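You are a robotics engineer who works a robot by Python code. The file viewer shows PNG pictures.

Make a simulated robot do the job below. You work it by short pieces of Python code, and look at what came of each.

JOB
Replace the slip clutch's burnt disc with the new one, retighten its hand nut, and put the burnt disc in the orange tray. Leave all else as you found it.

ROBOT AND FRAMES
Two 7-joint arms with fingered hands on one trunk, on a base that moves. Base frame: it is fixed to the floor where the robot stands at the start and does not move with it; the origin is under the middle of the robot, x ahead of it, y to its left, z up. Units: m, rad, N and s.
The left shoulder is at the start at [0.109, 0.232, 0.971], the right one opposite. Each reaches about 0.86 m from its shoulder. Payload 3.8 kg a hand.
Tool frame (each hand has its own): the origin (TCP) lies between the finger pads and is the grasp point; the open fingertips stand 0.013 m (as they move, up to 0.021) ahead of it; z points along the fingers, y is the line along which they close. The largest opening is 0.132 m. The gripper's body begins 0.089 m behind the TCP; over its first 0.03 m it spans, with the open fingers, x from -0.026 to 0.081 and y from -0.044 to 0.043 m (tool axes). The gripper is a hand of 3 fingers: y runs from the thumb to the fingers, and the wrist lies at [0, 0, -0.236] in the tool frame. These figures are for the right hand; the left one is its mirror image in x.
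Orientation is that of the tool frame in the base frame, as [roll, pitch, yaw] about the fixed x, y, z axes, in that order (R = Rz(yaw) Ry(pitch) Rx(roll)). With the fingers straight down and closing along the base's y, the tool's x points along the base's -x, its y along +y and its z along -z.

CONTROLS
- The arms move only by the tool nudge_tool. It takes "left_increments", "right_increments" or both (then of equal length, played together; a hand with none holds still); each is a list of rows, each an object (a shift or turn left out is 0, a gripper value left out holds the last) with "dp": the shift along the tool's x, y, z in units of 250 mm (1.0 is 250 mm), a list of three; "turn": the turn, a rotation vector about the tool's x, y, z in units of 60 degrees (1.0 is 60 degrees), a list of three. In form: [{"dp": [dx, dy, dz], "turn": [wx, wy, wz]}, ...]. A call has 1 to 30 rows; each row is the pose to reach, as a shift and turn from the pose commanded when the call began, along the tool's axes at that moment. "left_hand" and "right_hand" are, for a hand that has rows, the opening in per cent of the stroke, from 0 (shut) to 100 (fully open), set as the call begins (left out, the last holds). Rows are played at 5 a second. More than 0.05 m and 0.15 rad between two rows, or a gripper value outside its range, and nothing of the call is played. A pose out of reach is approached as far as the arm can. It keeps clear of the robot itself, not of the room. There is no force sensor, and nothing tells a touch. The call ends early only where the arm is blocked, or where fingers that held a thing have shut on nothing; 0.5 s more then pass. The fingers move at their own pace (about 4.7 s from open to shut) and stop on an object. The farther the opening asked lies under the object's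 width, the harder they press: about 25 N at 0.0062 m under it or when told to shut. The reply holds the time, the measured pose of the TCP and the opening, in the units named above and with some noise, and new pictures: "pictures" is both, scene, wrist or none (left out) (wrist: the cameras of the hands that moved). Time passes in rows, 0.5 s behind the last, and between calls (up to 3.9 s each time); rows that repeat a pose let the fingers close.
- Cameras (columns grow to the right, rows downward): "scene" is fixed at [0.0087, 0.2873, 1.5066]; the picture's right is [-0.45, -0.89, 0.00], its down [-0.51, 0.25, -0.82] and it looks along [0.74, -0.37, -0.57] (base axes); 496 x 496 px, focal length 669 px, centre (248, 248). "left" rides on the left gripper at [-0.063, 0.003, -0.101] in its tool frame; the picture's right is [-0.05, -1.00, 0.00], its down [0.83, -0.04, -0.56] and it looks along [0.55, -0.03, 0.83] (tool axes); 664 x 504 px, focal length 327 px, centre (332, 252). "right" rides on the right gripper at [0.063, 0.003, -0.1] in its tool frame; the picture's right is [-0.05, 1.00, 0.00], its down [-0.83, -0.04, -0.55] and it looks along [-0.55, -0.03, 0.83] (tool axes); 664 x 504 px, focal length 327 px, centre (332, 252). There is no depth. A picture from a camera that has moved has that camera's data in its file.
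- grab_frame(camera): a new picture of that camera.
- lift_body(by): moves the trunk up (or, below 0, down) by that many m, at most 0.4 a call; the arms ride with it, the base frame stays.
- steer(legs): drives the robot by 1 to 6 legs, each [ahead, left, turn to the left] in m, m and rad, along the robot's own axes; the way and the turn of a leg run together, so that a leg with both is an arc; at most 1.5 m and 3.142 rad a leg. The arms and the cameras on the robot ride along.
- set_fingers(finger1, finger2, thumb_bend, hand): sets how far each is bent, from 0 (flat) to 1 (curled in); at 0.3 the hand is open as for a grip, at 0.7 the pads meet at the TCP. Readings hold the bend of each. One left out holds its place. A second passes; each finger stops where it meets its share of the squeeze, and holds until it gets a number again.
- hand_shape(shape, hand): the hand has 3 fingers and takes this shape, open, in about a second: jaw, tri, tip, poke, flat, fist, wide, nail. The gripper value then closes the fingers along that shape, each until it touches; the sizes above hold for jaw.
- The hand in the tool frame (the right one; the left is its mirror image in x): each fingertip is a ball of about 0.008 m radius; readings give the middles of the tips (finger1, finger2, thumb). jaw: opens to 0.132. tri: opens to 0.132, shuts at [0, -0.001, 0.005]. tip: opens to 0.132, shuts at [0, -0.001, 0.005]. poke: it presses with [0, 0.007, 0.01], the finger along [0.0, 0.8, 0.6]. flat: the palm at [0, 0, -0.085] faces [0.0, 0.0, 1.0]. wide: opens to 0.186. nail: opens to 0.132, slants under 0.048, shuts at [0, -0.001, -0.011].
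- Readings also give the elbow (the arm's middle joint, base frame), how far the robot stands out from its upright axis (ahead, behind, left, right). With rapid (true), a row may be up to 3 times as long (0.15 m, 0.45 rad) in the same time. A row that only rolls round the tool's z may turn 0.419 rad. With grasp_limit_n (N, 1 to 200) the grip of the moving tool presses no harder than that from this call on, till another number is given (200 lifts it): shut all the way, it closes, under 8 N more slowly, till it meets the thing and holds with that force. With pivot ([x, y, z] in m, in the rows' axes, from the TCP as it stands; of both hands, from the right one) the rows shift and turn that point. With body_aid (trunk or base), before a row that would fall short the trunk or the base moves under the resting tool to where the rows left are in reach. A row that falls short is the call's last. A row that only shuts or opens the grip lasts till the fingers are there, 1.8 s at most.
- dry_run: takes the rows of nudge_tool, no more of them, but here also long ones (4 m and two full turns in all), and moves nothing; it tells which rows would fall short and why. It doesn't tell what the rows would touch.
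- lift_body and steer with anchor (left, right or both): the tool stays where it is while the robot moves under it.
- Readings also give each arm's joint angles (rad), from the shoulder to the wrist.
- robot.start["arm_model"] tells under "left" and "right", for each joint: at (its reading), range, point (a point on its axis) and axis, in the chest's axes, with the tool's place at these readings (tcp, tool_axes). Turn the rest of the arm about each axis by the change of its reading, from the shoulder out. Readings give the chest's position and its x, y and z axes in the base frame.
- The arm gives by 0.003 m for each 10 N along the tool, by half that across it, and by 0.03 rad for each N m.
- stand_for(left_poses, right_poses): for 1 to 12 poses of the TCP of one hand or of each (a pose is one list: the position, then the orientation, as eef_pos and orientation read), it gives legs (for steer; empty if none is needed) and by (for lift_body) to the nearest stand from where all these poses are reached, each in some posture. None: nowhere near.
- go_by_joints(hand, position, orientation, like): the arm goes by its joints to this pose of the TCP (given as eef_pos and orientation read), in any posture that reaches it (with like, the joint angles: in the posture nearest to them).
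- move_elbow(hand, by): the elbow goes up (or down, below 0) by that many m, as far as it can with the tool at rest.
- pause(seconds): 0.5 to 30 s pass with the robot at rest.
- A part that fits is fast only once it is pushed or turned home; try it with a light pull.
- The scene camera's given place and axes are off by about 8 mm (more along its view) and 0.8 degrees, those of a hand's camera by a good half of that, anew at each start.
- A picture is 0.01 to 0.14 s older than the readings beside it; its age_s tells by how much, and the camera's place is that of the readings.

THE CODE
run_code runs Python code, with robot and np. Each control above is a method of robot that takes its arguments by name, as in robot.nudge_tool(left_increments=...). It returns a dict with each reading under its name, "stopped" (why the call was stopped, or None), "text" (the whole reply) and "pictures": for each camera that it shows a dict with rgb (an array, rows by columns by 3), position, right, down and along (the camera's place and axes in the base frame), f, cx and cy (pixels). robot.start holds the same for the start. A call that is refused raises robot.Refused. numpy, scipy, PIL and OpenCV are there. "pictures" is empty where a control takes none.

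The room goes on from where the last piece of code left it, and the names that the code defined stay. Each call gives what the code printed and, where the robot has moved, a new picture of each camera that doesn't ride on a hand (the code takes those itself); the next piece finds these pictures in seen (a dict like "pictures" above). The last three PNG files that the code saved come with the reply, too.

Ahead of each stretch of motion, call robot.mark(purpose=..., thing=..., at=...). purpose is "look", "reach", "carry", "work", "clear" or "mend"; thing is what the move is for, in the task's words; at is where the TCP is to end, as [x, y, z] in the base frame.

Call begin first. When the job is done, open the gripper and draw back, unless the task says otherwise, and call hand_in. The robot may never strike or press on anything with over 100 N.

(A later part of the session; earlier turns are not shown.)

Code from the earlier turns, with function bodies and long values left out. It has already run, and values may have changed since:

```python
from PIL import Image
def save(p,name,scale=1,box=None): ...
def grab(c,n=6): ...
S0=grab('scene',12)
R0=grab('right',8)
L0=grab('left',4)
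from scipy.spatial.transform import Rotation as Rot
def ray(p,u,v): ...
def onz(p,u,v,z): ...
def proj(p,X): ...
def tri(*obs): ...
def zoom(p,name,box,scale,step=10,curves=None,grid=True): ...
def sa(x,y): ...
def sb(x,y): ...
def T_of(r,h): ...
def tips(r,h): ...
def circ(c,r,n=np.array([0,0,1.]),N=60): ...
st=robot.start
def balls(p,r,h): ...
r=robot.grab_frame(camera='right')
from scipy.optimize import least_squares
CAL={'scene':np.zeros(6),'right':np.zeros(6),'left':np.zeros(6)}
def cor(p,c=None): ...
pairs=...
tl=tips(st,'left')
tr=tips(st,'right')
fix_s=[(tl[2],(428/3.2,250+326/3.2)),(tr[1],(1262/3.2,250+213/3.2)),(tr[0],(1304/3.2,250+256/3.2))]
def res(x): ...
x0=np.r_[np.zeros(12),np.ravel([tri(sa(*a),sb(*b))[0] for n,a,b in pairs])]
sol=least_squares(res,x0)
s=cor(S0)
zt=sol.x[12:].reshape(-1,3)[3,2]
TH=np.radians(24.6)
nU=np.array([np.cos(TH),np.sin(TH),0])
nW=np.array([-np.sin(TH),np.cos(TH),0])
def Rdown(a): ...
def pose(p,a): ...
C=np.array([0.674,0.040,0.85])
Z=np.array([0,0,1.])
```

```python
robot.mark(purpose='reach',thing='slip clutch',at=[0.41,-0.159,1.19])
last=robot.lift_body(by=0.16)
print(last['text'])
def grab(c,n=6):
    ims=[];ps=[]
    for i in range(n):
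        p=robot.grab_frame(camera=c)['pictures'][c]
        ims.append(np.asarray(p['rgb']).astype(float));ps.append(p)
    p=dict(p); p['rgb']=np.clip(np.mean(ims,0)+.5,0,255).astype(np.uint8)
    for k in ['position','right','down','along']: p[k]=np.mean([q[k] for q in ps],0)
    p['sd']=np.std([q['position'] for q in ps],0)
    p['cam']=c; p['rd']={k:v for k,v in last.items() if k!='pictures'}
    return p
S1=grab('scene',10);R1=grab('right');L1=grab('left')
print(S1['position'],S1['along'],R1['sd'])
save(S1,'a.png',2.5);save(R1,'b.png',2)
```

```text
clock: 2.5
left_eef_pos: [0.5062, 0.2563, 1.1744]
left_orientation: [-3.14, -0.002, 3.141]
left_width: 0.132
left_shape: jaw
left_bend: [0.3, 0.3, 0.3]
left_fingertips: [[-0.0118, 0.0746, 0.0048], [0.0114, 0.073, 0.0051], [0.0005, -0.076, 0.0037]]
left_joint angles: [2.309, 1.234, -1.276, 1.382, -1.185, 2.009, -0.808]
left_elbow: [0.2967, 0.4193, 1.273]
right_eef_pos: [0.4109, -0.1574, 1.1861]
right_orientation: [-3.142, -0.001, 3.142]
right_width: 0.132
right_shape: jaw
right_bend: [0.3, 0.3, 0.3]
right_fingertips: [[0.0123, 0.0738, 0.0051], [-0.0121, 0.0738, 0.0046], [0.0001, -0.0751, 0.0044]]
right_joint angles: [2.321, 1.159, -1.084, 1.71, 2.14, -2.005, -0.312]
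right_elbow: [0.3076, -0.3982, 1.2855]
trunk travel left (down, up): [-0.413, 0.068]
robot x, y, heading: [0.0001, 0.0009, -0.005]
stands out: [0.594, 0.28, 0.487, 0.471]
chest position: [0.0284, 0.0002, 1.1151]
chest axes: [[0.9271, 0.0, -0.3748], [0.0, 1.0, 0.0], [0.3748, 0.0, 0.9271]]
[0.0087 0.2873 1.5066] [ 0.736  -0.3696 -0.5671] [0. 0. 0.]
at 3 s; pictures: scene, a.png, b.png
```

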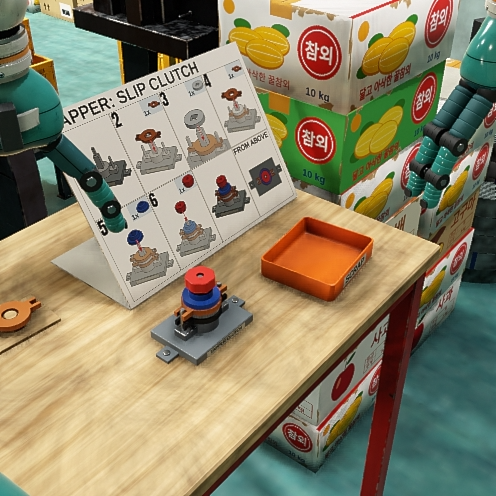

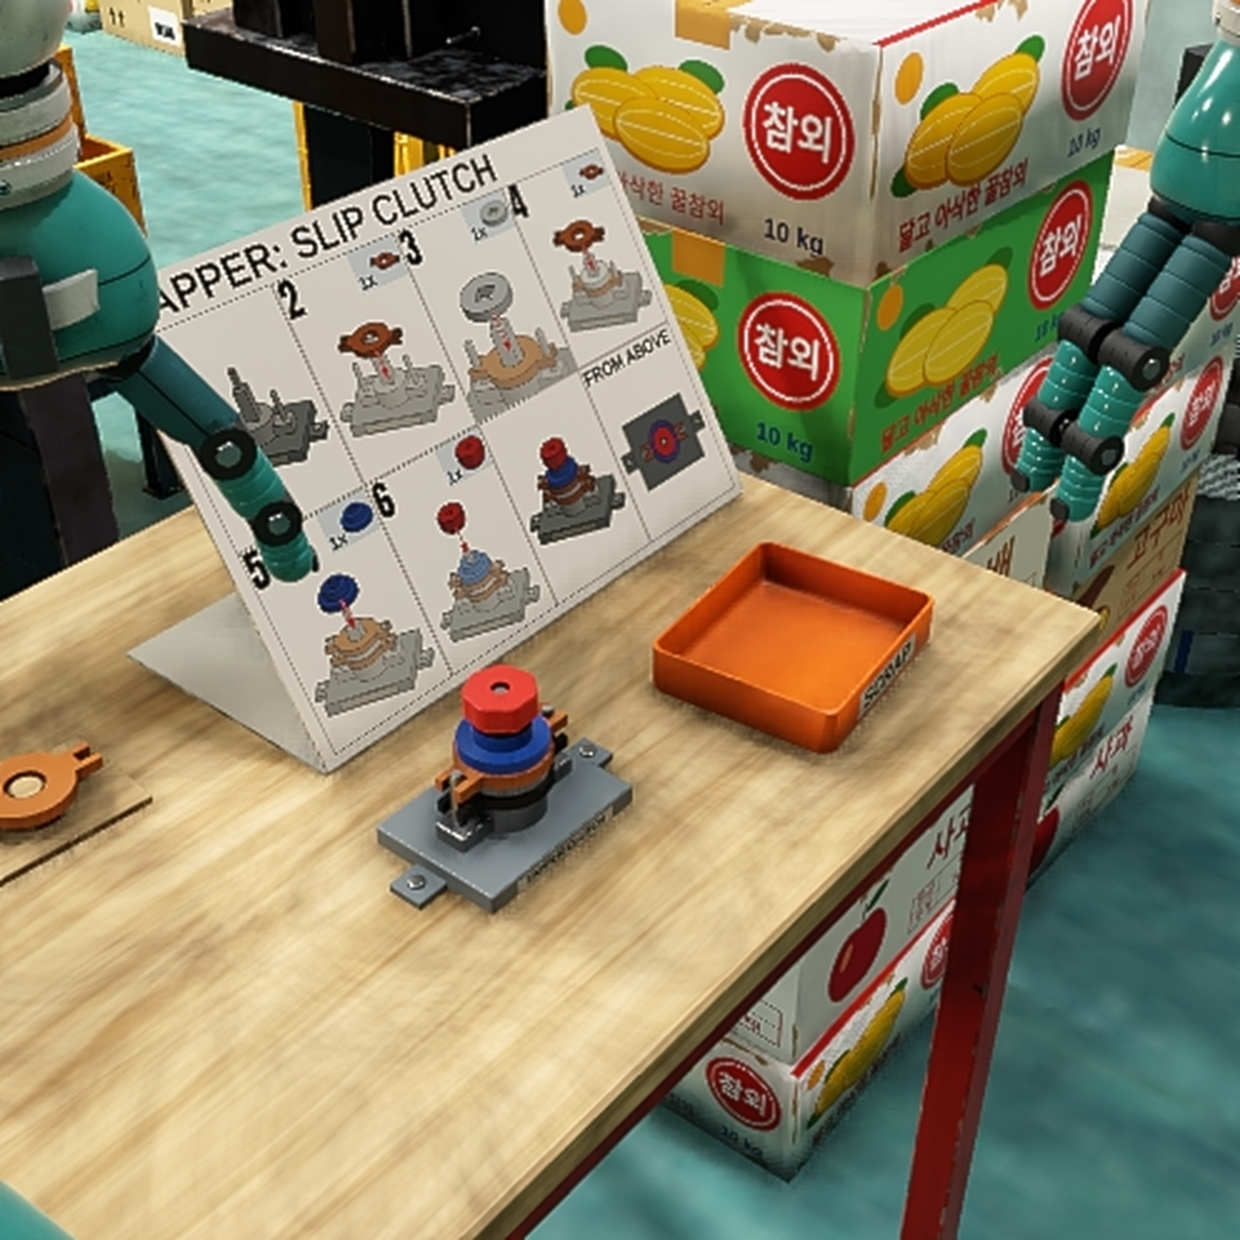

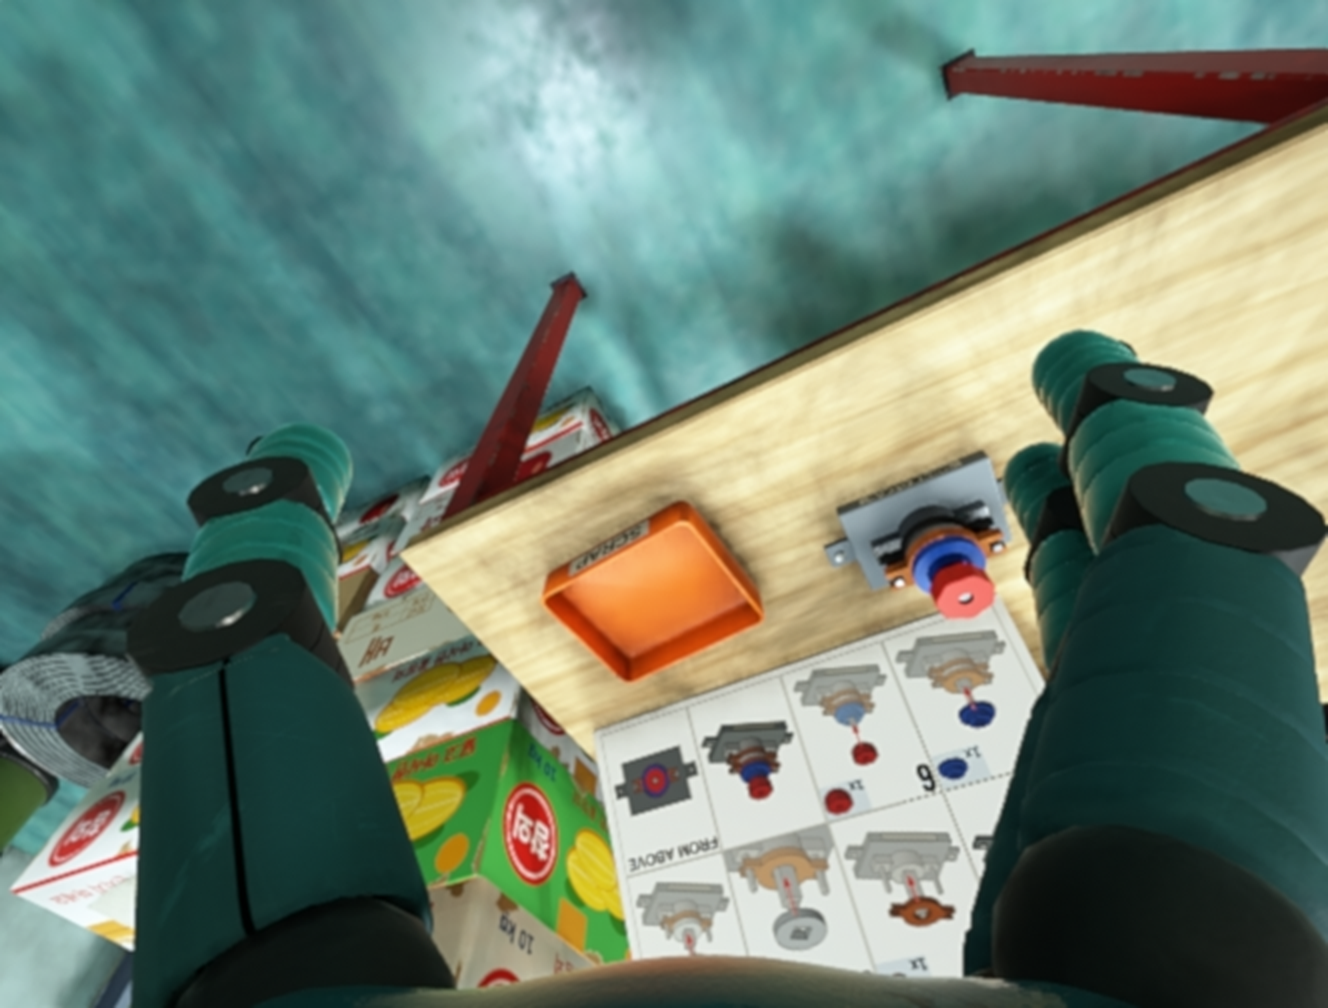

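```python
AM=robot.start['arm_model']
def fk_chest(h,q):
    m=AM[h];R=np.eye(3);t=np.zeros(3);pts=[]
    for i in range(7):
        a=np.array(m['axis'][i]);a=a/np.linalg.norm(a);p=np.array(m['point'][i])
        pts.append(R@p+t)
        Ri=Rot.from_rotvec(a*(q[i]-m['at'][i])).as_matrix()
        t=t+R@(p-Ri@p);R=R@Ri
    return R@np.array(m['tcp'])+t,R@np.array(m['tool_axes']).T,np.array(pts)
def chest(r): return np.array(r['chest position']),np.array(r['chest axes']).T
def fk(h,q,ch):
    p,R,pts=fk_chest(h,q);return ch[0]+ch[1]@p,ch[1]@R,ch[0]+pts@ch[1].T
for h in ['left','right']:
    p,R,pts=fk(h,last[h+'_joint angles'],chest(last));print(p,last[h+'_eef_pos'],Rot.from_matrix(R).as_euler('xyz'));print(pts)
def ik(h,p,R,ch,q0):
    rg=np.array(AM[h]['range']);rg[6]=[-7,7]
    def f(q):
        a,B,_=fk(h,q,ch);return np.r_[(a-p)*100,Rot.from_matrix(B@R.T).as_rotvec()*30,(q-q0)[:6]*.03]
    s=least_squares(f,np.clip(q0,rg[:,0]+1e-3,rg[:,1]-1e-3),bounds=(rg[:,0],rg[:,1]),max_nfev=60)
    return s.x,np.linalg.norm(s.fun[:6])/100
s=cor(S1)
print(onz(s,9.5,314.5,.872),onz(s,35,301,.872))
print(tri((s,200,274.8),(cor(R1),482.5,299.5)))
ND=onz(s,9.5,314.5,.872)
zoom(S1,'a.png',(0,280,80,360),12,10,grid=False)
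zoom(R1,'b.png',(400,215,520,320),10,10,grid=False)
def chest_at(x,y,hd):
    Rz=Rot.from_euler('z',hd).as_matrix();c=chest(last);return np.array([x,y,0])+Rz@c[0],Rz@c[1]
for u,w,hd in [(0.22,-0.2,TH),(0.26,-0.2,TH),(0.30,-0.2,TH),(0.26,-0.2,TH-.3)]:
    b=u*nU+w*nW;ch=chest_at(b[0],b[1],hd);print('stand',u,w,hd,b)
    for h,n,p in [('right','clutch',C+Z*.035),('right','clutch up',C+Z*.16),('right','tray',[.73,-.185,.87]),('right','park',C-nU*.07+nW*.22+Z*.015),('left','clutch',C+Z*.035),('left','new',ND),('left','new up',ND+Z*.1)]:
        q,e=ik(h,np.array(p),Rdown(TH),ch,np.array(last[h+'_joint angles']));print(h,n,q.round(2),round(e,4),fk(h,q,ch)[2][3].round(2))
```

```text
[0.5055 0.2565 1.1744] [0.5062, 0.2563, 1.1744] [-3.1386 -0.004   3.1411]
[[0.0469 0.1741 1.1076]
 [0.0732 0.233  1.1322]
 [0.1351 0.2959 1.1719]
 [0.2957 0.42   1.2747]
 [0.3737 0.3836 1.3251]
 [0.5064 0.2573 1.4108]
 [0.5062 0.2571 1.3557]]
[ 0.4103 -0.1571  1.1867] [0.4109, -0.1574, 1.1861] [ 3.1394 -0.0025  3.1397]
[[ 0.0469 -0.1737  1.1076]
 [ 0.0731 -0.2326  1.1324]
 [ 0.1394 -0.2898  1.1733]
 [ 0.3056 -0.4001  1.283 ]
 [ 0.354  -0.3321  1.3376]
 [ 0.4109 -0.1577  1.423 ]
 [ 0.4108 -0.1576  1.368 ]]
[0.7968 0.2839 0.872 ] [0.8109 0.2452 0.872 ]
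(array([0.6722, 0.0393, 0.9461]), [0.0009, 0.0009])
stand 0.22 -0.2 0.4293509959906051 [ 0.2833 -0.0903  0.    ]
right clutch [ 1.87  0.84 -1.33  2.    1.6  -1.51  1.57] 0.0 [ 0.77 -0.24  1.14]
right clutch up [ 2.08  0.89 -1.2   1.93  1.86 -1.66  1.53] 0.0 [ 0.76 -0.24  1.21]
right tray [ 1.7   1.61 -1.4   2.35  1.6  -1.32  1.13] 0.0 [ 0.7  -0.47  1.18]
right park [ 2.06  0.16 -1.41  1.53  1.62 -1.44  1.8 ] 0.0 [ 0.68 -0.04  1.14]
left clutch [ 1.97  0.57 -1.38  1.78 -1.52  1.48 -1.51] 0.0 [0.54 0.31 1.15]
left new [ 1.9   0.74 -1.44  1.1  -1.46  1.46 -2.37] 0.0 [0.51 0.35 1.14]
left new up [ 2.05  0.77 -1.4   1.06 -1.38  1.62 -2.4 ] 0.0 [0.51 0.35 1.19]
stand 0.26 -0.2 0.4293509959906051 [ 0.3197 -0.0736  0.    ]
right clutch [ 1.86  0.84 -1.31  2.14  1.59 -1.51  1.7 ] 0.0 [ 0.81 -0.23  1.14]
right clutch up [ 2.08  0.9  -1.17  2.06  1.9  -1.65  1.66] 0.0 [ 0.8  -0.23  1.21]
right tray [ 1.71  1.68 -1.43  2.49  1.58 -1.29  1.2 ] 0.0 [ 0.72 -0.47  1.19]
right park [ 2.09  0.14 -1.43  1.63  1.64 -1.41  1.92] 0.0 [ 0.7  -0.02  1.15]
left clutch [ 2.09  0.59 -1.51  1.92 -1.44  1.34 -1.39] 0.0 [0.57 0.31 1.18]
left new [ 1.89  0.84 -1.44  1.36 -1.47  1.44 -2.23] 0.0 [0.52 0.4  1.14]
left new up [ 2.03  0.88 -1.37  1.32 -1.38  1.61 -2.25] 0.0 [0.52 0.39 1.19]
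stand 0.3 -0.2 0.4293509959906051 [ 0.356 -0.057  0.   ]
right clutch [ 1.85  0.82 -1.3   2.26  1.58 -1.52  1.84] 0.0 [ 0.84 -0.21  1.14]
right clutch up [ 2.12  0.9  -1.17  2.18  1.94 -1.61  1.78] 0.0 [ 0.83 -0.21  1.22]
right tray [ 0.66  1.16 -0.1   2.51  1.5  -2.01  1.2 ] 0.0161 [ 0.73 -0.45  0.98]
right park [ 2.09  0.1  -1.41  1.72  1.61 -1.42  2.05] 0.0 [0.73 0.01 1.14]
left clutch [ 1.97  0.55 -1.36  2.03 -1.54  1.49 -1.24] 0.0 [0.61 0.33 1.15]
left new [ 1.92  0.93 -1.5   1.57 -1.45  1.39 -2.1 ] 0.0 [0.54 0.43 1.16]
left new up [ 2.02  0.96 -1.35  1.54 -1.37  1.6  -2.12] 0.0 [0.53 0.43 1.19]
stand 0.26 -0.2 0.12935099599060512 [ 0.3197 -0.0736  0.    ]
right clutch [ 1.97  0.5  -1.36  1.86  1.61 -1.5   1.48] 0.0 [ 0.74 -0.25  1.14]
right clutch up [ 2.18  0.56 -1.22  1.79  1.86 -1.63  1.43] 0.0 [ 0.73 -0.25  1.22]
right tray [ 1.73  1.21 -1.32  2.23  1.57 -1.44  1.11] 0.0 [ 0.69 -0.48  1.14]
right park [ 2.19 -0.15 -1.41  1.38  1.67 -1.41  1.67] 0.0 [ 0.64 -0.06  1.15]
left clutch [ 2.08  0.94 -1.58  2.19 -1.47  1.29 -1.17] 0.0 [0.64 0.33 1.2 ]
left new [ 1.72  1.34 -1.37  1.72 -1.48  1.41 -2.07] 0.0 [0.54 0.44 1.15]
left new up [ 1.89  1.38 -1.31  1.69 -1.36  1.6  -2.09] 0.0 [0.54 0.43 1.19]
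at 3 s; pictures: a.png, b.png
```

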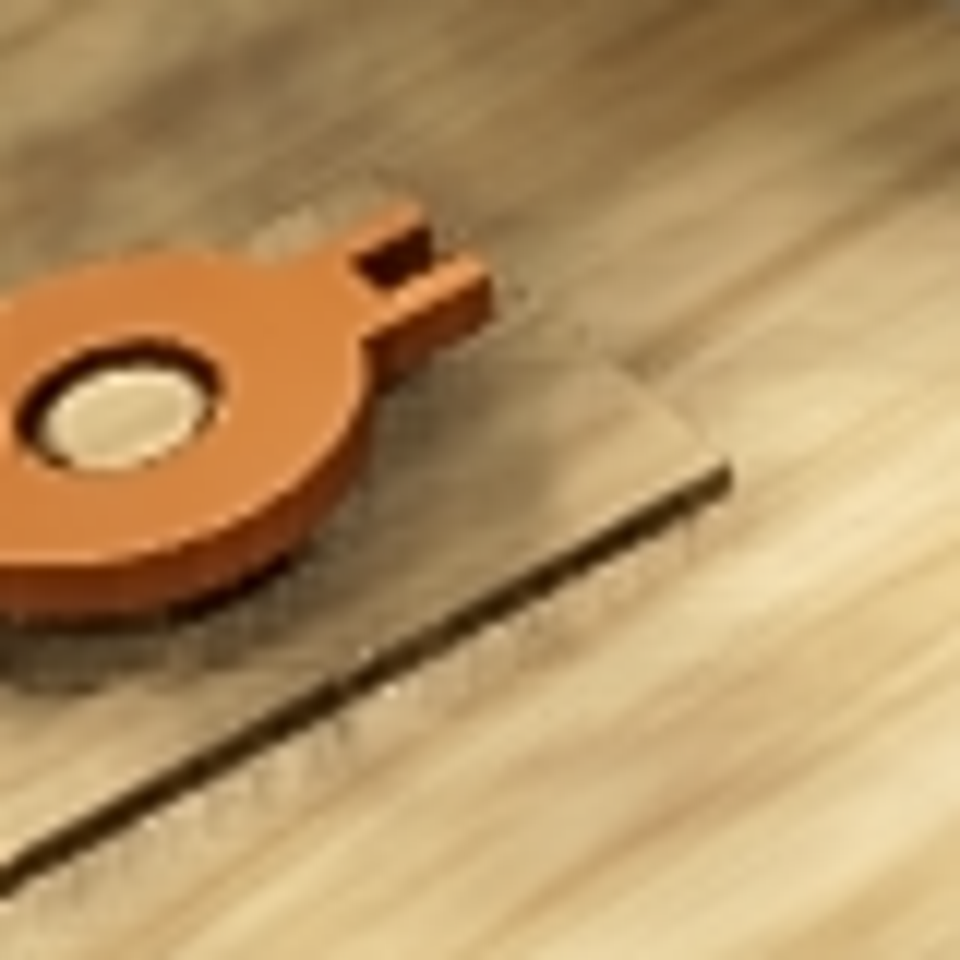

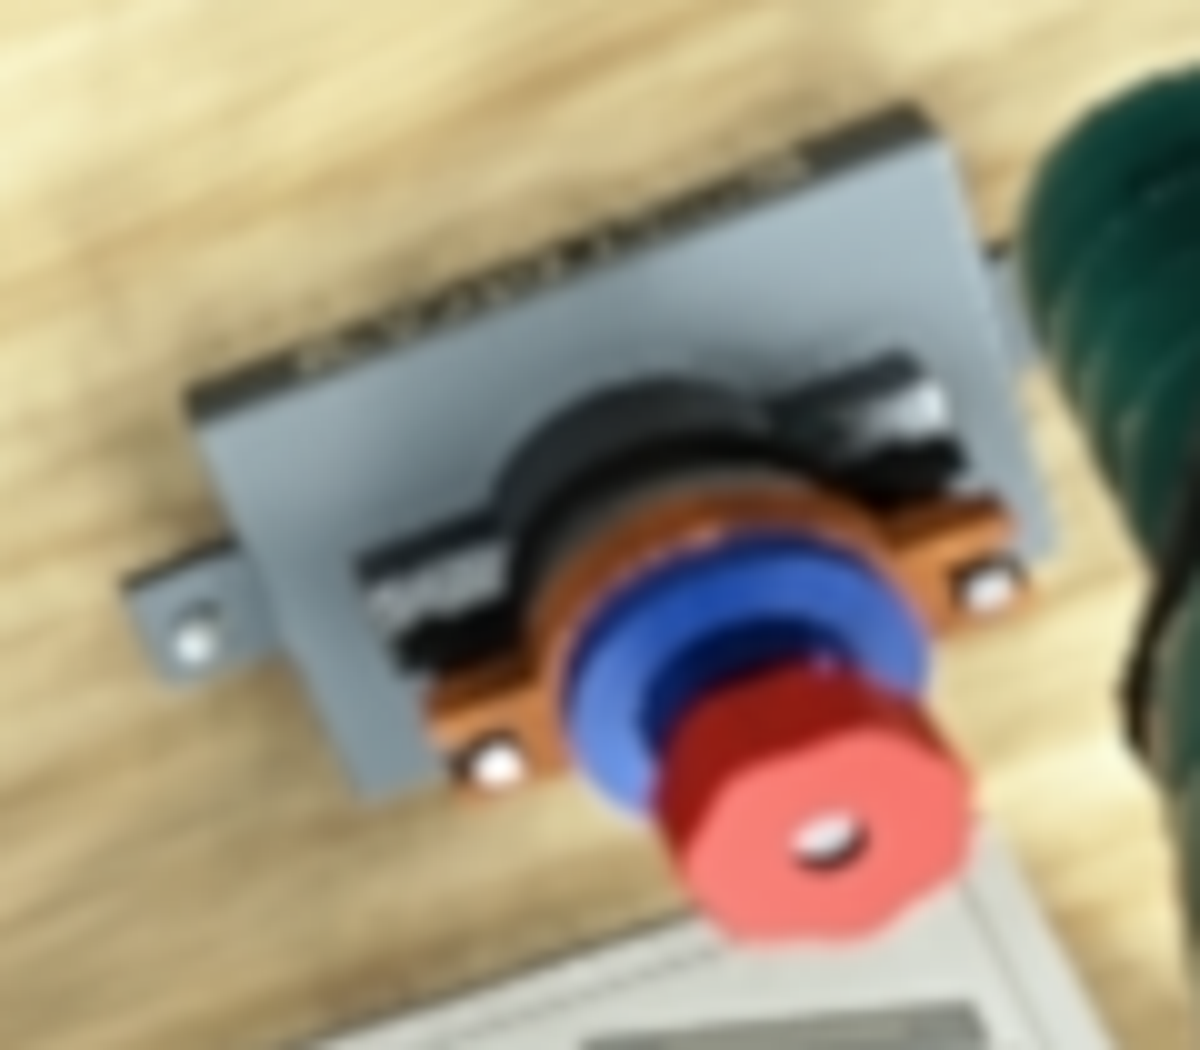

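```python
robot.mark(purpose='reach',thing='slip clutch',at=[0.70,-0.10,1.186])
last=robot.steer(legs=[[0.245,-0.127,0.33]])
print(last['text'])
S2=grab('scene',10);R2=grab('right');L2=grab('left')
print(S2['position'],S2['along'])
save(L2,'a.png',2);save(R2,'b.png',2)
```

```text
clock: 4.8
left_eef_pos: [0.6525, 0.3241, 1.1761]
left_orientation: [-3.139, -0.003, -2.807]
left_width: 0.132
left_shape: jaw
left_bend: [0.3, 0.3, 0.3]
left_fingertips: [[-0.0118, 0.0746, 0.0048], [0.0114, 0.073, 0.0051], [0.0005, -0.076, 0.0037]]
left_joint angles: [2.311, 1.236, -1.274, 1.382, -1.185, 2.011, -0.806]
left_elbow: [0.3976, 0.4076, 1.2723]
right_eef_pos: [0.6996, -0.0988, 1.1869]
right_orientation: [3.139, -0.001, -2.805]
right_width: 0.132
right_shape: jaw
right_bend: [0.3, 0.3, 0.3]
right_fingertips: [[0.0123, 0.0738, 0.0051], [-0.0121, 0.0738, 0.0046], [0.0001, -0.0751, 0.0044]]
right_joint angles: [2.323, 1.161, -1.084, 1.71, 2.14, -2.007, -0.314]
right_elbow: [0.6791, -0.3617, 1.2825]
trunk travel left (down, up): [-0.413, 0.069]
robot x, y, heading: [0.2605, -0.0889, 0.333]
stands out: [0.594, 0.28, 0.486, 0.472]
chest position: [0.2851, -0.0758, 1.1155]
chest axes: [[0.8752, 0.3054, -0.3751], [-0.3294, 0.9442, 0.0003], [0.3542, 0.1232, 0.927]]
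[0.0087 0.2873 1.5066] [ 0.736  -0.3696 -0.5671]
at 5 s; pictures: scene, a.png, b.png
```

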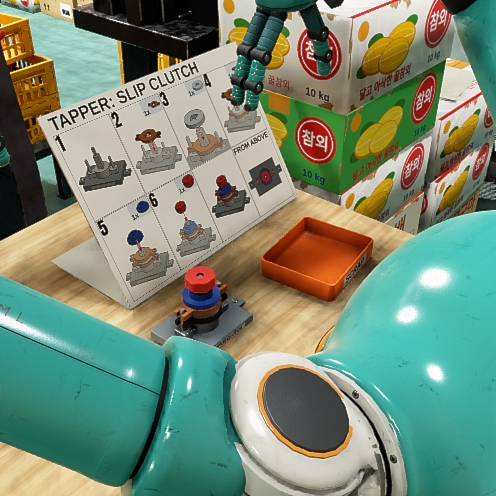

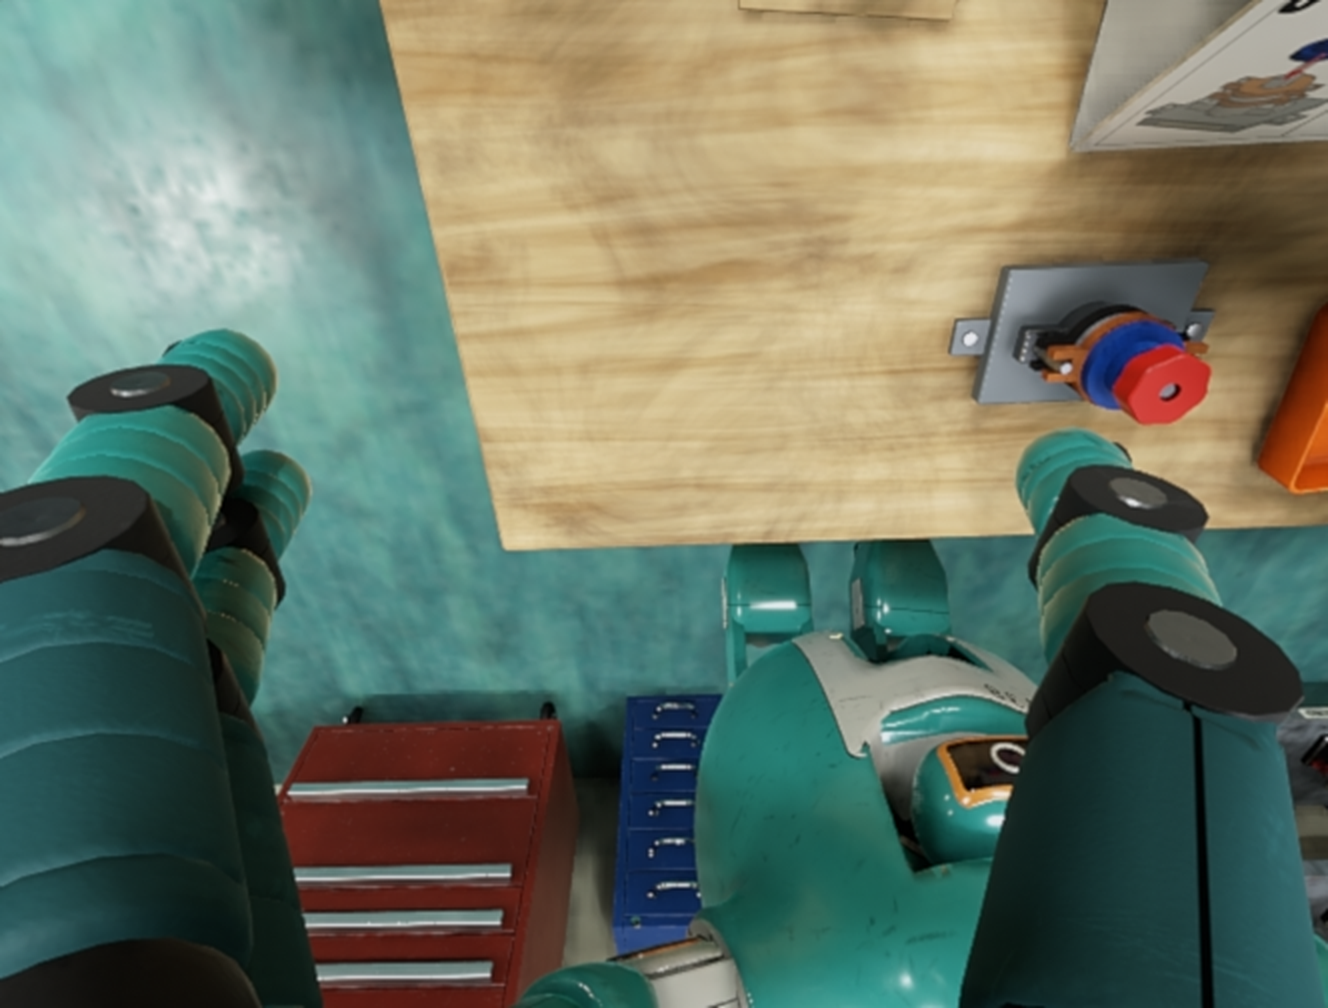

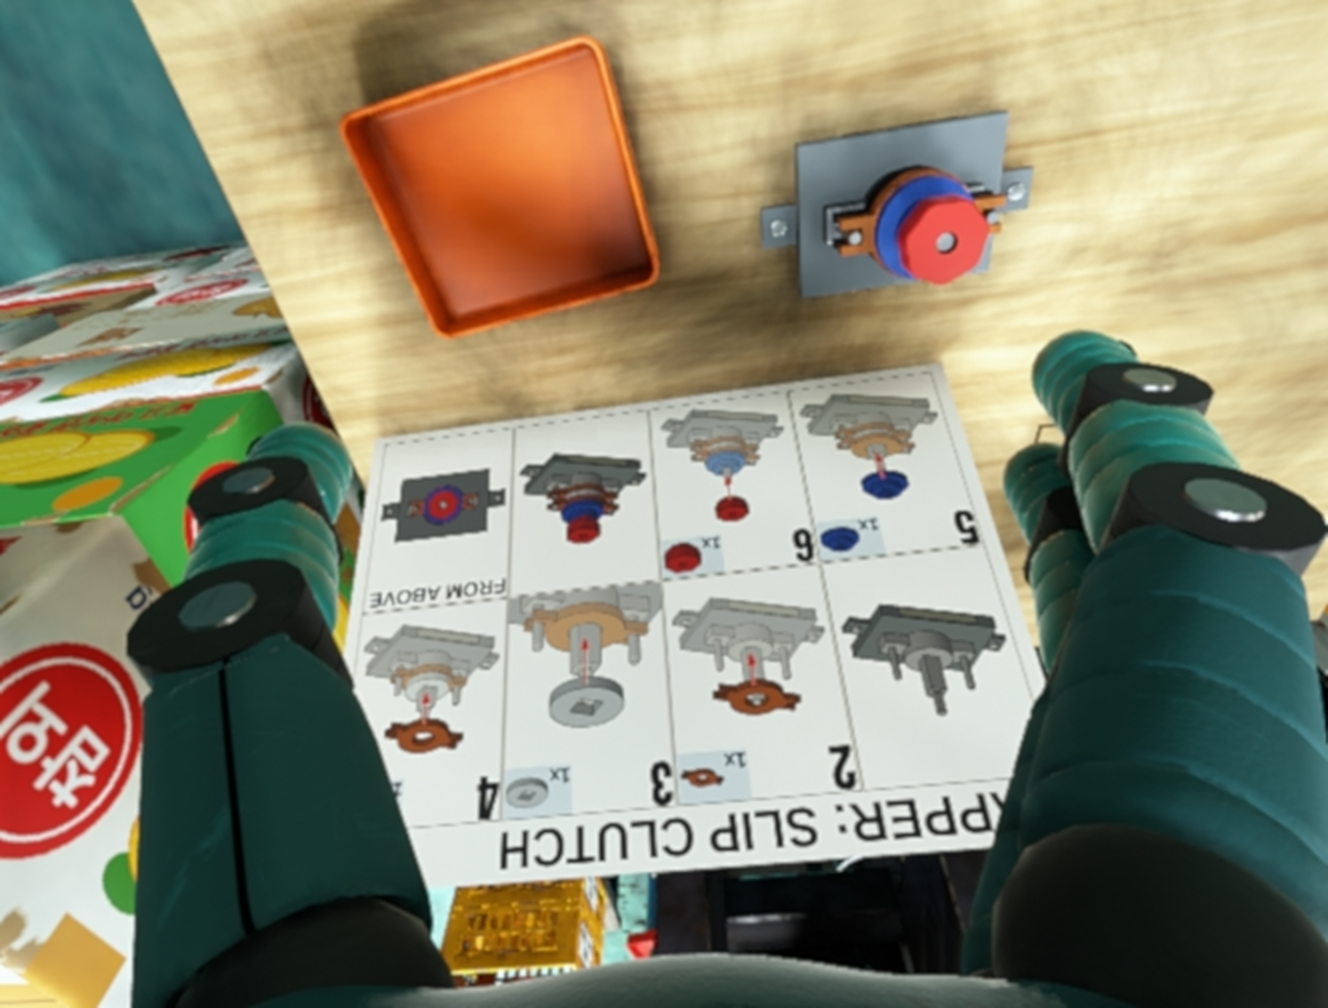

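```python
zoom(R2,'a.png',(370,45,530,160),9,10,grid=False)
zoom(L2,'b.png',(465,115,625,225),9,10,grid=False)
im=Image.fromarray(R2['rgb']).crop((170,175,540,450)).rotate(180).resize((1480,1100),Image.BICUBIC);im.save('c.png')
```

```text
at 5 s; pictures: a.png, b.png, c.png
```

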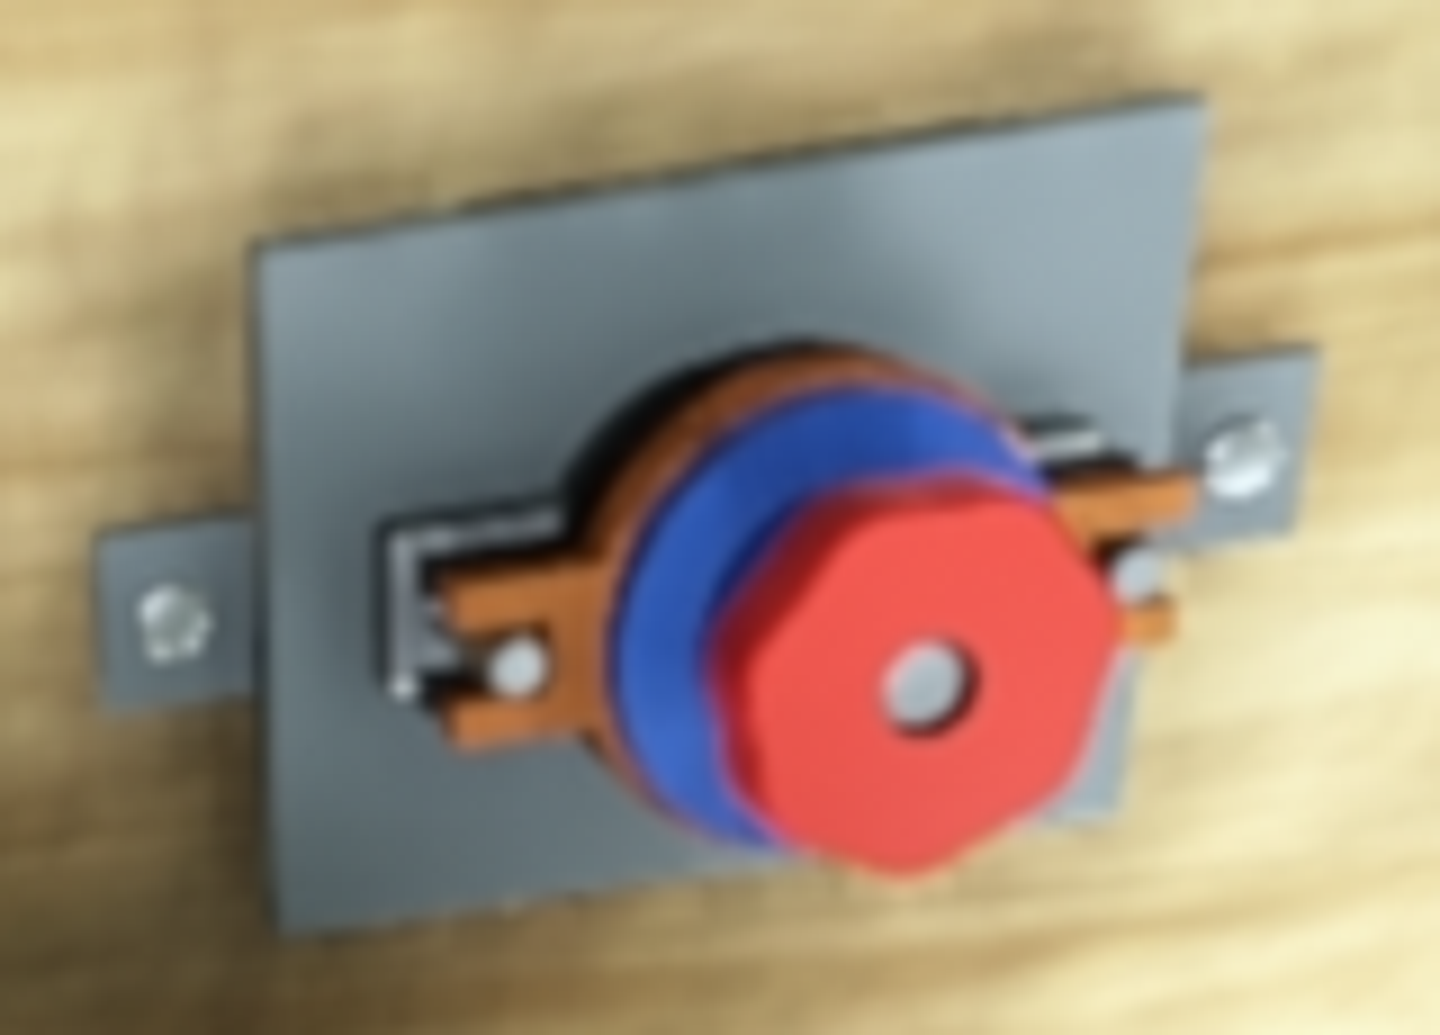

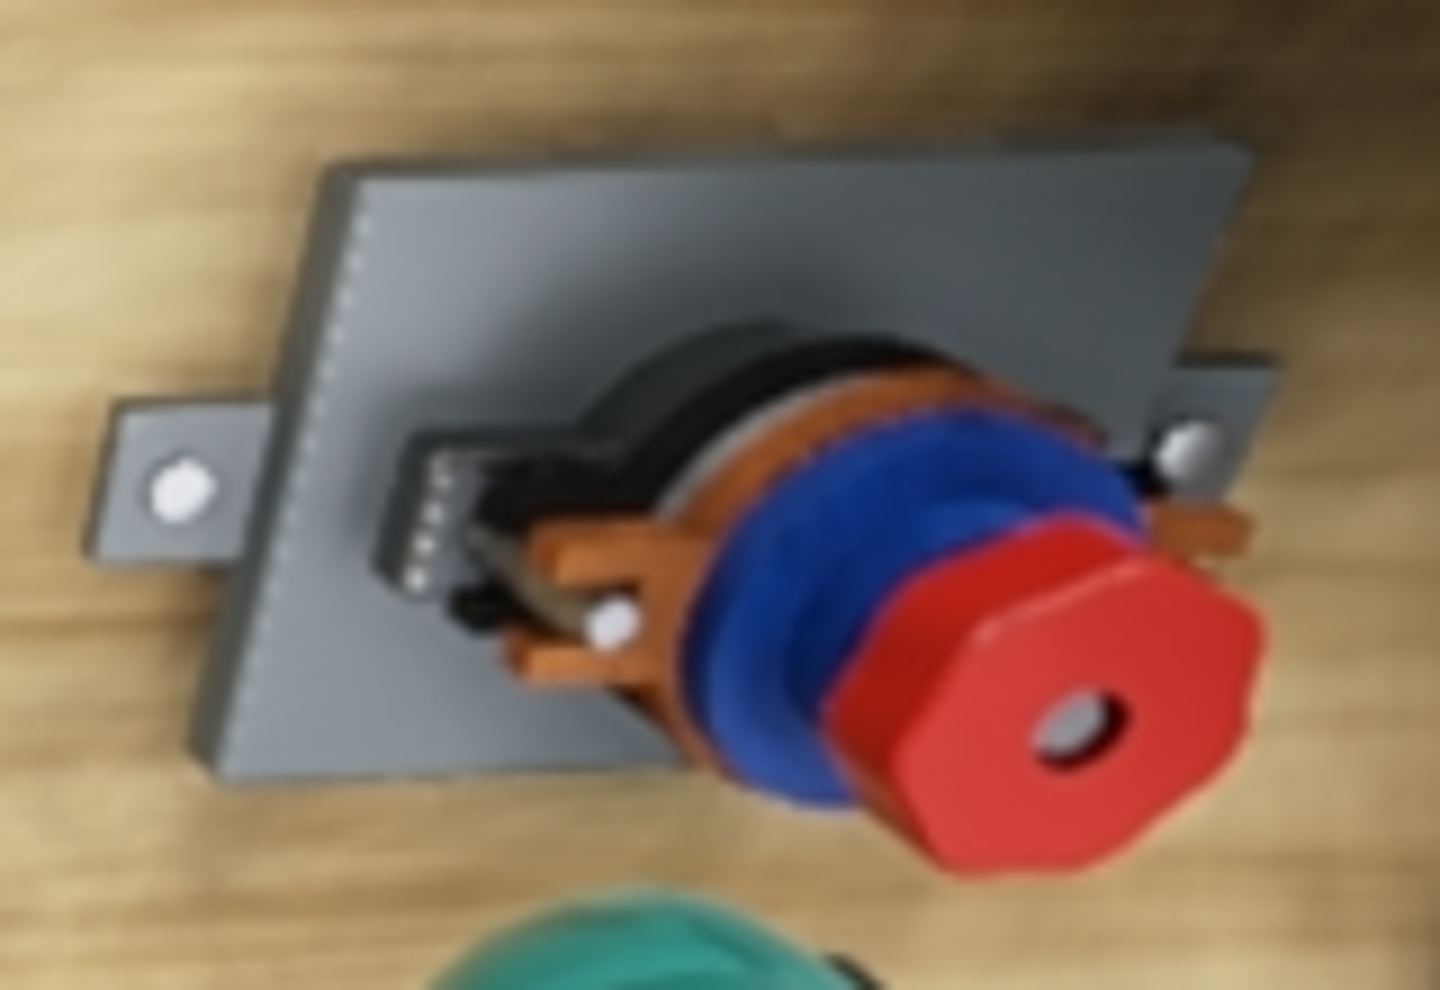

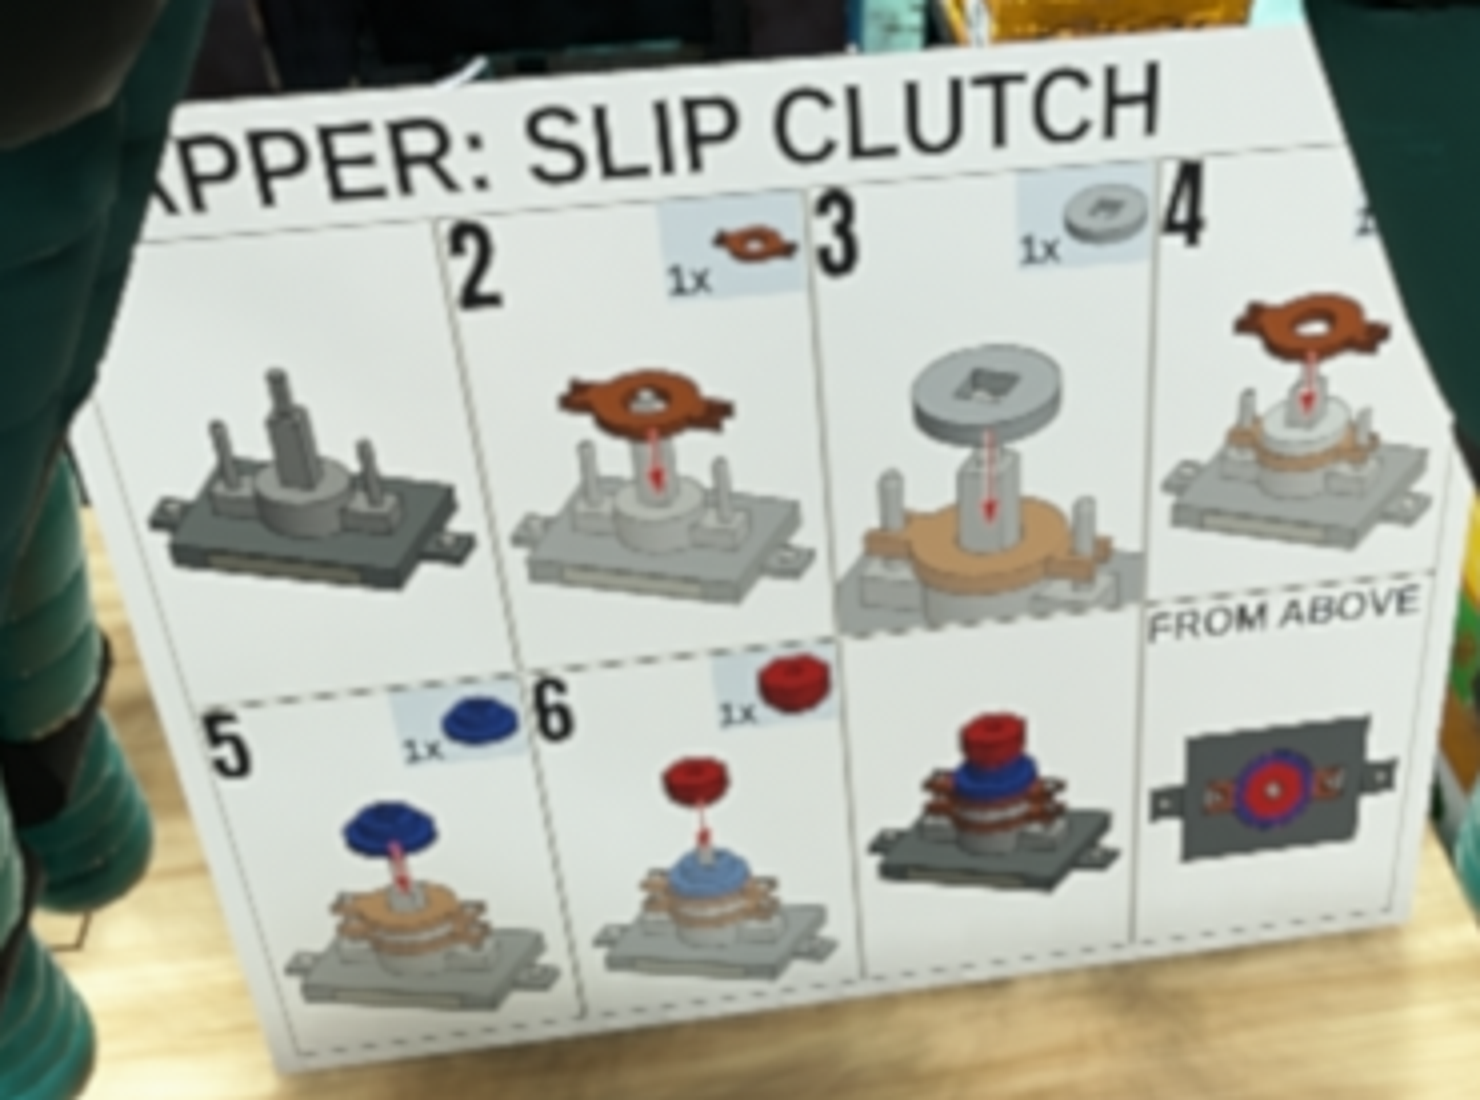

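```python
R0['rd']=st;L0['rd']=st
for p in [R0,R1,R2,L0,L1,L2]:
    t,R=T_of(p['rd'],p['cam']);print(p['cam'],R.T@(p['position']-t),R.T@p['along'],R.T@p['right'])
V={'S0':S0,'R0':R0,'R1':R1,'R2':R2,'L2':L2}
OBS=[]
def add(v,x0,y0,sc,**k):
    for n,(x,y) in k.items(): OBS.append((v,n,x0+x/sc,y0+y/sc))
add('R2',370,45,9,FR=(258,252),FL=(1207,103),BR=(283,938),BL=(1118,815),pinR=(518,665),pinL=(1137,574),boltR=(175,623),boltL=(1245,458),hole=(931,690))
add('L2',465,115,9,BL=(360,180),BR=(1255,150),FL=(218,782),boltL=(182,490),boltR=(1195,452),pinL=(612,622),hole=(1081,728))
add('S0',140,255,10,hole=(601,199),pinL=(425,543),pinR=(790,283),boltL=(264,975),boltR=(947,450),BL=(108,762),FL=(572,1048),FR=(1130,595))
add('R1',400,215,10,FR=(197,428),FL=(940,135),BR=(365,803),BL=(1058,553),pinR=(497,765),pinL=(988,592),hole=(829,840),boltR=(198,638))
add('R0',160,280,3.6,boltR=(1033,268),pinR=(1192,374),FR=(1038,188),bdR=(466,584),g1=(671,552),g2=(883,496),g3=(1118,434),tc=(62,236))
add('S0',140,190,4.6,bdR=(721,33),g1=(553,120),g2=(381,238),g3=(188,369))
add('S0',0,0,2.5,tc=(1102,614),bdL=(328,771))
add('R1',0,0,2,tc=(402,550),bdR=(595,731))
add('R2',540,450,-4,bdR=(1408,925),bdL=(283,1076),g1=(1131,942),g2=(863,978),g3=(584,1017),m1=(1143,604),m2=(837,637),m3=(521,672),t1=(1156,160),t2=(804,188),t3=(437,219))
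add('S0',30,35,5,m1=(1008,566),m2=(806,674),m3=(583,796),t1=(862,197),t2=(641,287),t3=(394,389))
add('L2',0,0,2,bdL=(1072,150))
FIX=[('S0',X,uv) for X,uv in fix_s]
PRI={'scene':[.008,.008,.012,.014,.014,.014],'right':[.004,.004,.006,.008,.008,.008],'left':[.004,.004,.006,.008,.008,.008]}
DV={};PT={}
def BA(sp=0.0004,sr=0.0012,verbose=True):
    names=sorted({o[1] for o in OBS if sum(q[1]==o[1] for q in OBS)>1});vs=[v for v in V if V[v]['cam']!='scene' and any(o[0]==v for o in OBS)]
    cams=['scene','right','left']
    X0=[PT[n] if n in PT else tri(*[(cor(V[v]),a,b) for v,m,a,b in OBS if m==n])[0] for n in names]
    by={v:([names.index(n) for w,n,a,b in OBS if w==v and n in names],np.array([(a,b) for w,n,a,b in OBS if w==v and n in names])) for v in V if any(o[0]==v for o in OBS)}
    def un(x): return dict(zip(cams,x[:18].reshape(3,6))),dict(zip(vs,x[18:18+6*len(vs)].reshape(-1,6))),x[18+6*len(vs):].reshape(-1,3)
    def f(x):
        c,d,X=un(x);o=[]
        for v,(ix,uv) in by.items():
            o.append((np.atleast_2d(proj(cor(V[v],c[V[v]['cam']]+d.get(v,0)),X[ix]))-uv).ravel()/0.4)
        for v,P_,uv in FIX: o.append((proj(cor(V[v],c[V[v]['cam']]),P_)-uv)/2.0)
        for k in cams:o.append(c[k]/PRI[k])
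        for v in vs:o.append(d[v]/(np.r_[[sp]*3,[sr]*3]*(2 if v in('R0','R1') else 1)))
        g=lambda n:X[names.index(n)]
        z=np.array([g(n)[2] for n in['FL','FR','BL','BR']]);o.append((z-z.mean())/.0002)
        o.append([(g('pinL')[2]-g('pinR')[2])/.0002,(g('boltL')[2]-g('boltR')[2])/.0002])
        return np.concatenate(o)
    x0=np.r_[np.ravel([CAL[k] for k in cams]),np.ravel([DV.get(v,np.zeros(6)) for v in vs]),np.ravel(X0)]
    s=least_squares(f,x0,loss='soft_l1',f_scale=2,x_scale=.001)
    c,d,X=un(s.x);CAL.update(c);DV.update(d);PT.update(zip(names,X))
    sd=np.sqrt(np.diag(np.linalg.inv(s.jac.T@s.jac)));cs,ds,Xs=un(sd)
    if verbose:
        print('cost',s.cost,len(s.fun))
        for k in cams:print(k,c[k],cs[k])
        for v,(ix,uv) in by.items():
            e=np.atleast_2d(proj(cv(v),X[ix]))-uv;print(v,d.get(v),'rms',np.sqrt((e**2).mean()).round(2),[(names[i],ee.round(1)) for i,ee in zip(ix,e) if np.abs(ee).max()>1])
        for n,x,e in zip(names,X,Xs):print(n,x,e)
def cv(v): return cor(V[v],CAL[V[v]['cam']]+DV.get(v,0))
BA()
```

```text
right [ 0.0632  0.0036 -0.1003] [-0.5551 -0.0287  0.8313] [-0.0527  0.9986 -0.0007]
right [ 0.0633  0.0018 -0.1004] [-0.5533 -0.0292  0.8324] [-0.0523  0.9986  0.0002]
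right [ 0.0647  0.003  -0.0998] [-0.5549 -0.0299  0.8315] [-0.0531  0.9986  0.0004]
left [-0.0622  0.0032 -0.1011] [ 0.5544 -0.0291  0.8318] [-0.0536 -0.9986  0.0007]
left [-0.0631  0.0033 -0.101 ] [ 0.5556 -0.0304  0.8309] [-0.0535 -0.9986 -0.0007]
left [-0.0621  0.0024 -0.1012] [ 0.5536 -0.0292  0.8322] [-0.0528 -0.9986  0.    ]
cost 102.38870299835361 186
scene [-0.0046  0.0185 -0.0016 -0.004  -0.007  -0.003 ] [0.0034 0.0032 0.0033 0.0041 0.0044 0.0038]
right [-0.0045  0.0074 -0.0058 -0.0079 -0.0034 -0.005 ] [0.0028 0.0021 0.0031 0.0032 0.004  0.0037]
left [ 0.0016  0.0032  0.0039  0.0038 -0.0028 -0.0049] [0.0025 0.0032 0.0029 0.0052 0.0046 0.0048]
S0 None rms 0.41 [('tc', array([-0.3,  1.9]))]
R0 [-0.0001 -0.0002 -0.0015  0.0014 -0.0033 -0.006 ] rms 2.96 [('tc', array([-11.8,   0.4]))]
R1 [ 0.0003 -0.      0.0004  0.0007  0.0019  0.0005] rms 0.3 []
R2 [-0.0001  0.0001  0.0001 -0.0007  0.0002  0.0007] rms 0.26 []
L2 [ 0.      0.      0.      0.0001 -0.0001 -0.0001] rms 0.21 []
BL [0.6918 0.1096 0.8622] [0.0031 0.0019 0.0033]
BR [0.7415 0.0018 0.8623] [0.0034 0.0021 0.0033]
FL [0.6111 0.0723 0.8622] [0.0028 0.0018 0.0033]
FR [ 0.6603 -0.0357  0.8621] [0.0032 0.0021 0.0032]
bdL [0.7589 0.1157 0.8541] [0.0033 0.002  0.0034]
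bdR [ 0.9318 -0.2642  0.8567] [0.0048 0.0031 0.0038]
boltL [0.6461 0.1029 0.8577] [0.0029 0.0018 0.0033]
boltR [ 0.7067 -0.0289  0.8577] [0.0033 0.0021 0.0033]
g1 [ 0.8906 -0.1651  0.8644] [0.0043 0.0027 0.0036]
g2 [ 0.849  -0.0735  0.8628] [0.0039 0.0024 0.0035]
g3 [0.8064 0.0183 0.862 ] [0.0036 0.0022 0.0035]
hole [0.6759 0.0368 0.9473] [0.003  0.0019 0.003 ]
m1 [ 0.9493 -0.1379  0.9772] [0.0046 0.0027 0.0037]
m2 [ 0.9075 -0.0461  0.9771] [0.0041 0.0024 0.0034]
m3 [0.8655 0.0448 0.977 ] [0.0037 0.0022 0.0033]
pinL [0.6605 0.0706 0.9112] [0.0029 0.0018 0.0031]
pinR [0.6912 0.0031 0.9112] [0.0031 0.002  0.0031]
t1 [ 0.9981 -0.1099  1.0965] [0.005  0.0027 0.0034]
t2 [ 0.963  -0.0197  1.0933] [0.0043 0.0024 0.0032]
t3 [0.9245 0.0717 1.0911] [0.0039 0.0023 0.0031]
tc [ 0.6893 -0.404   0.8484] [0.0051 0.0042 0.0048]
at 5 s; pictures: none, as the robot has not moved
```

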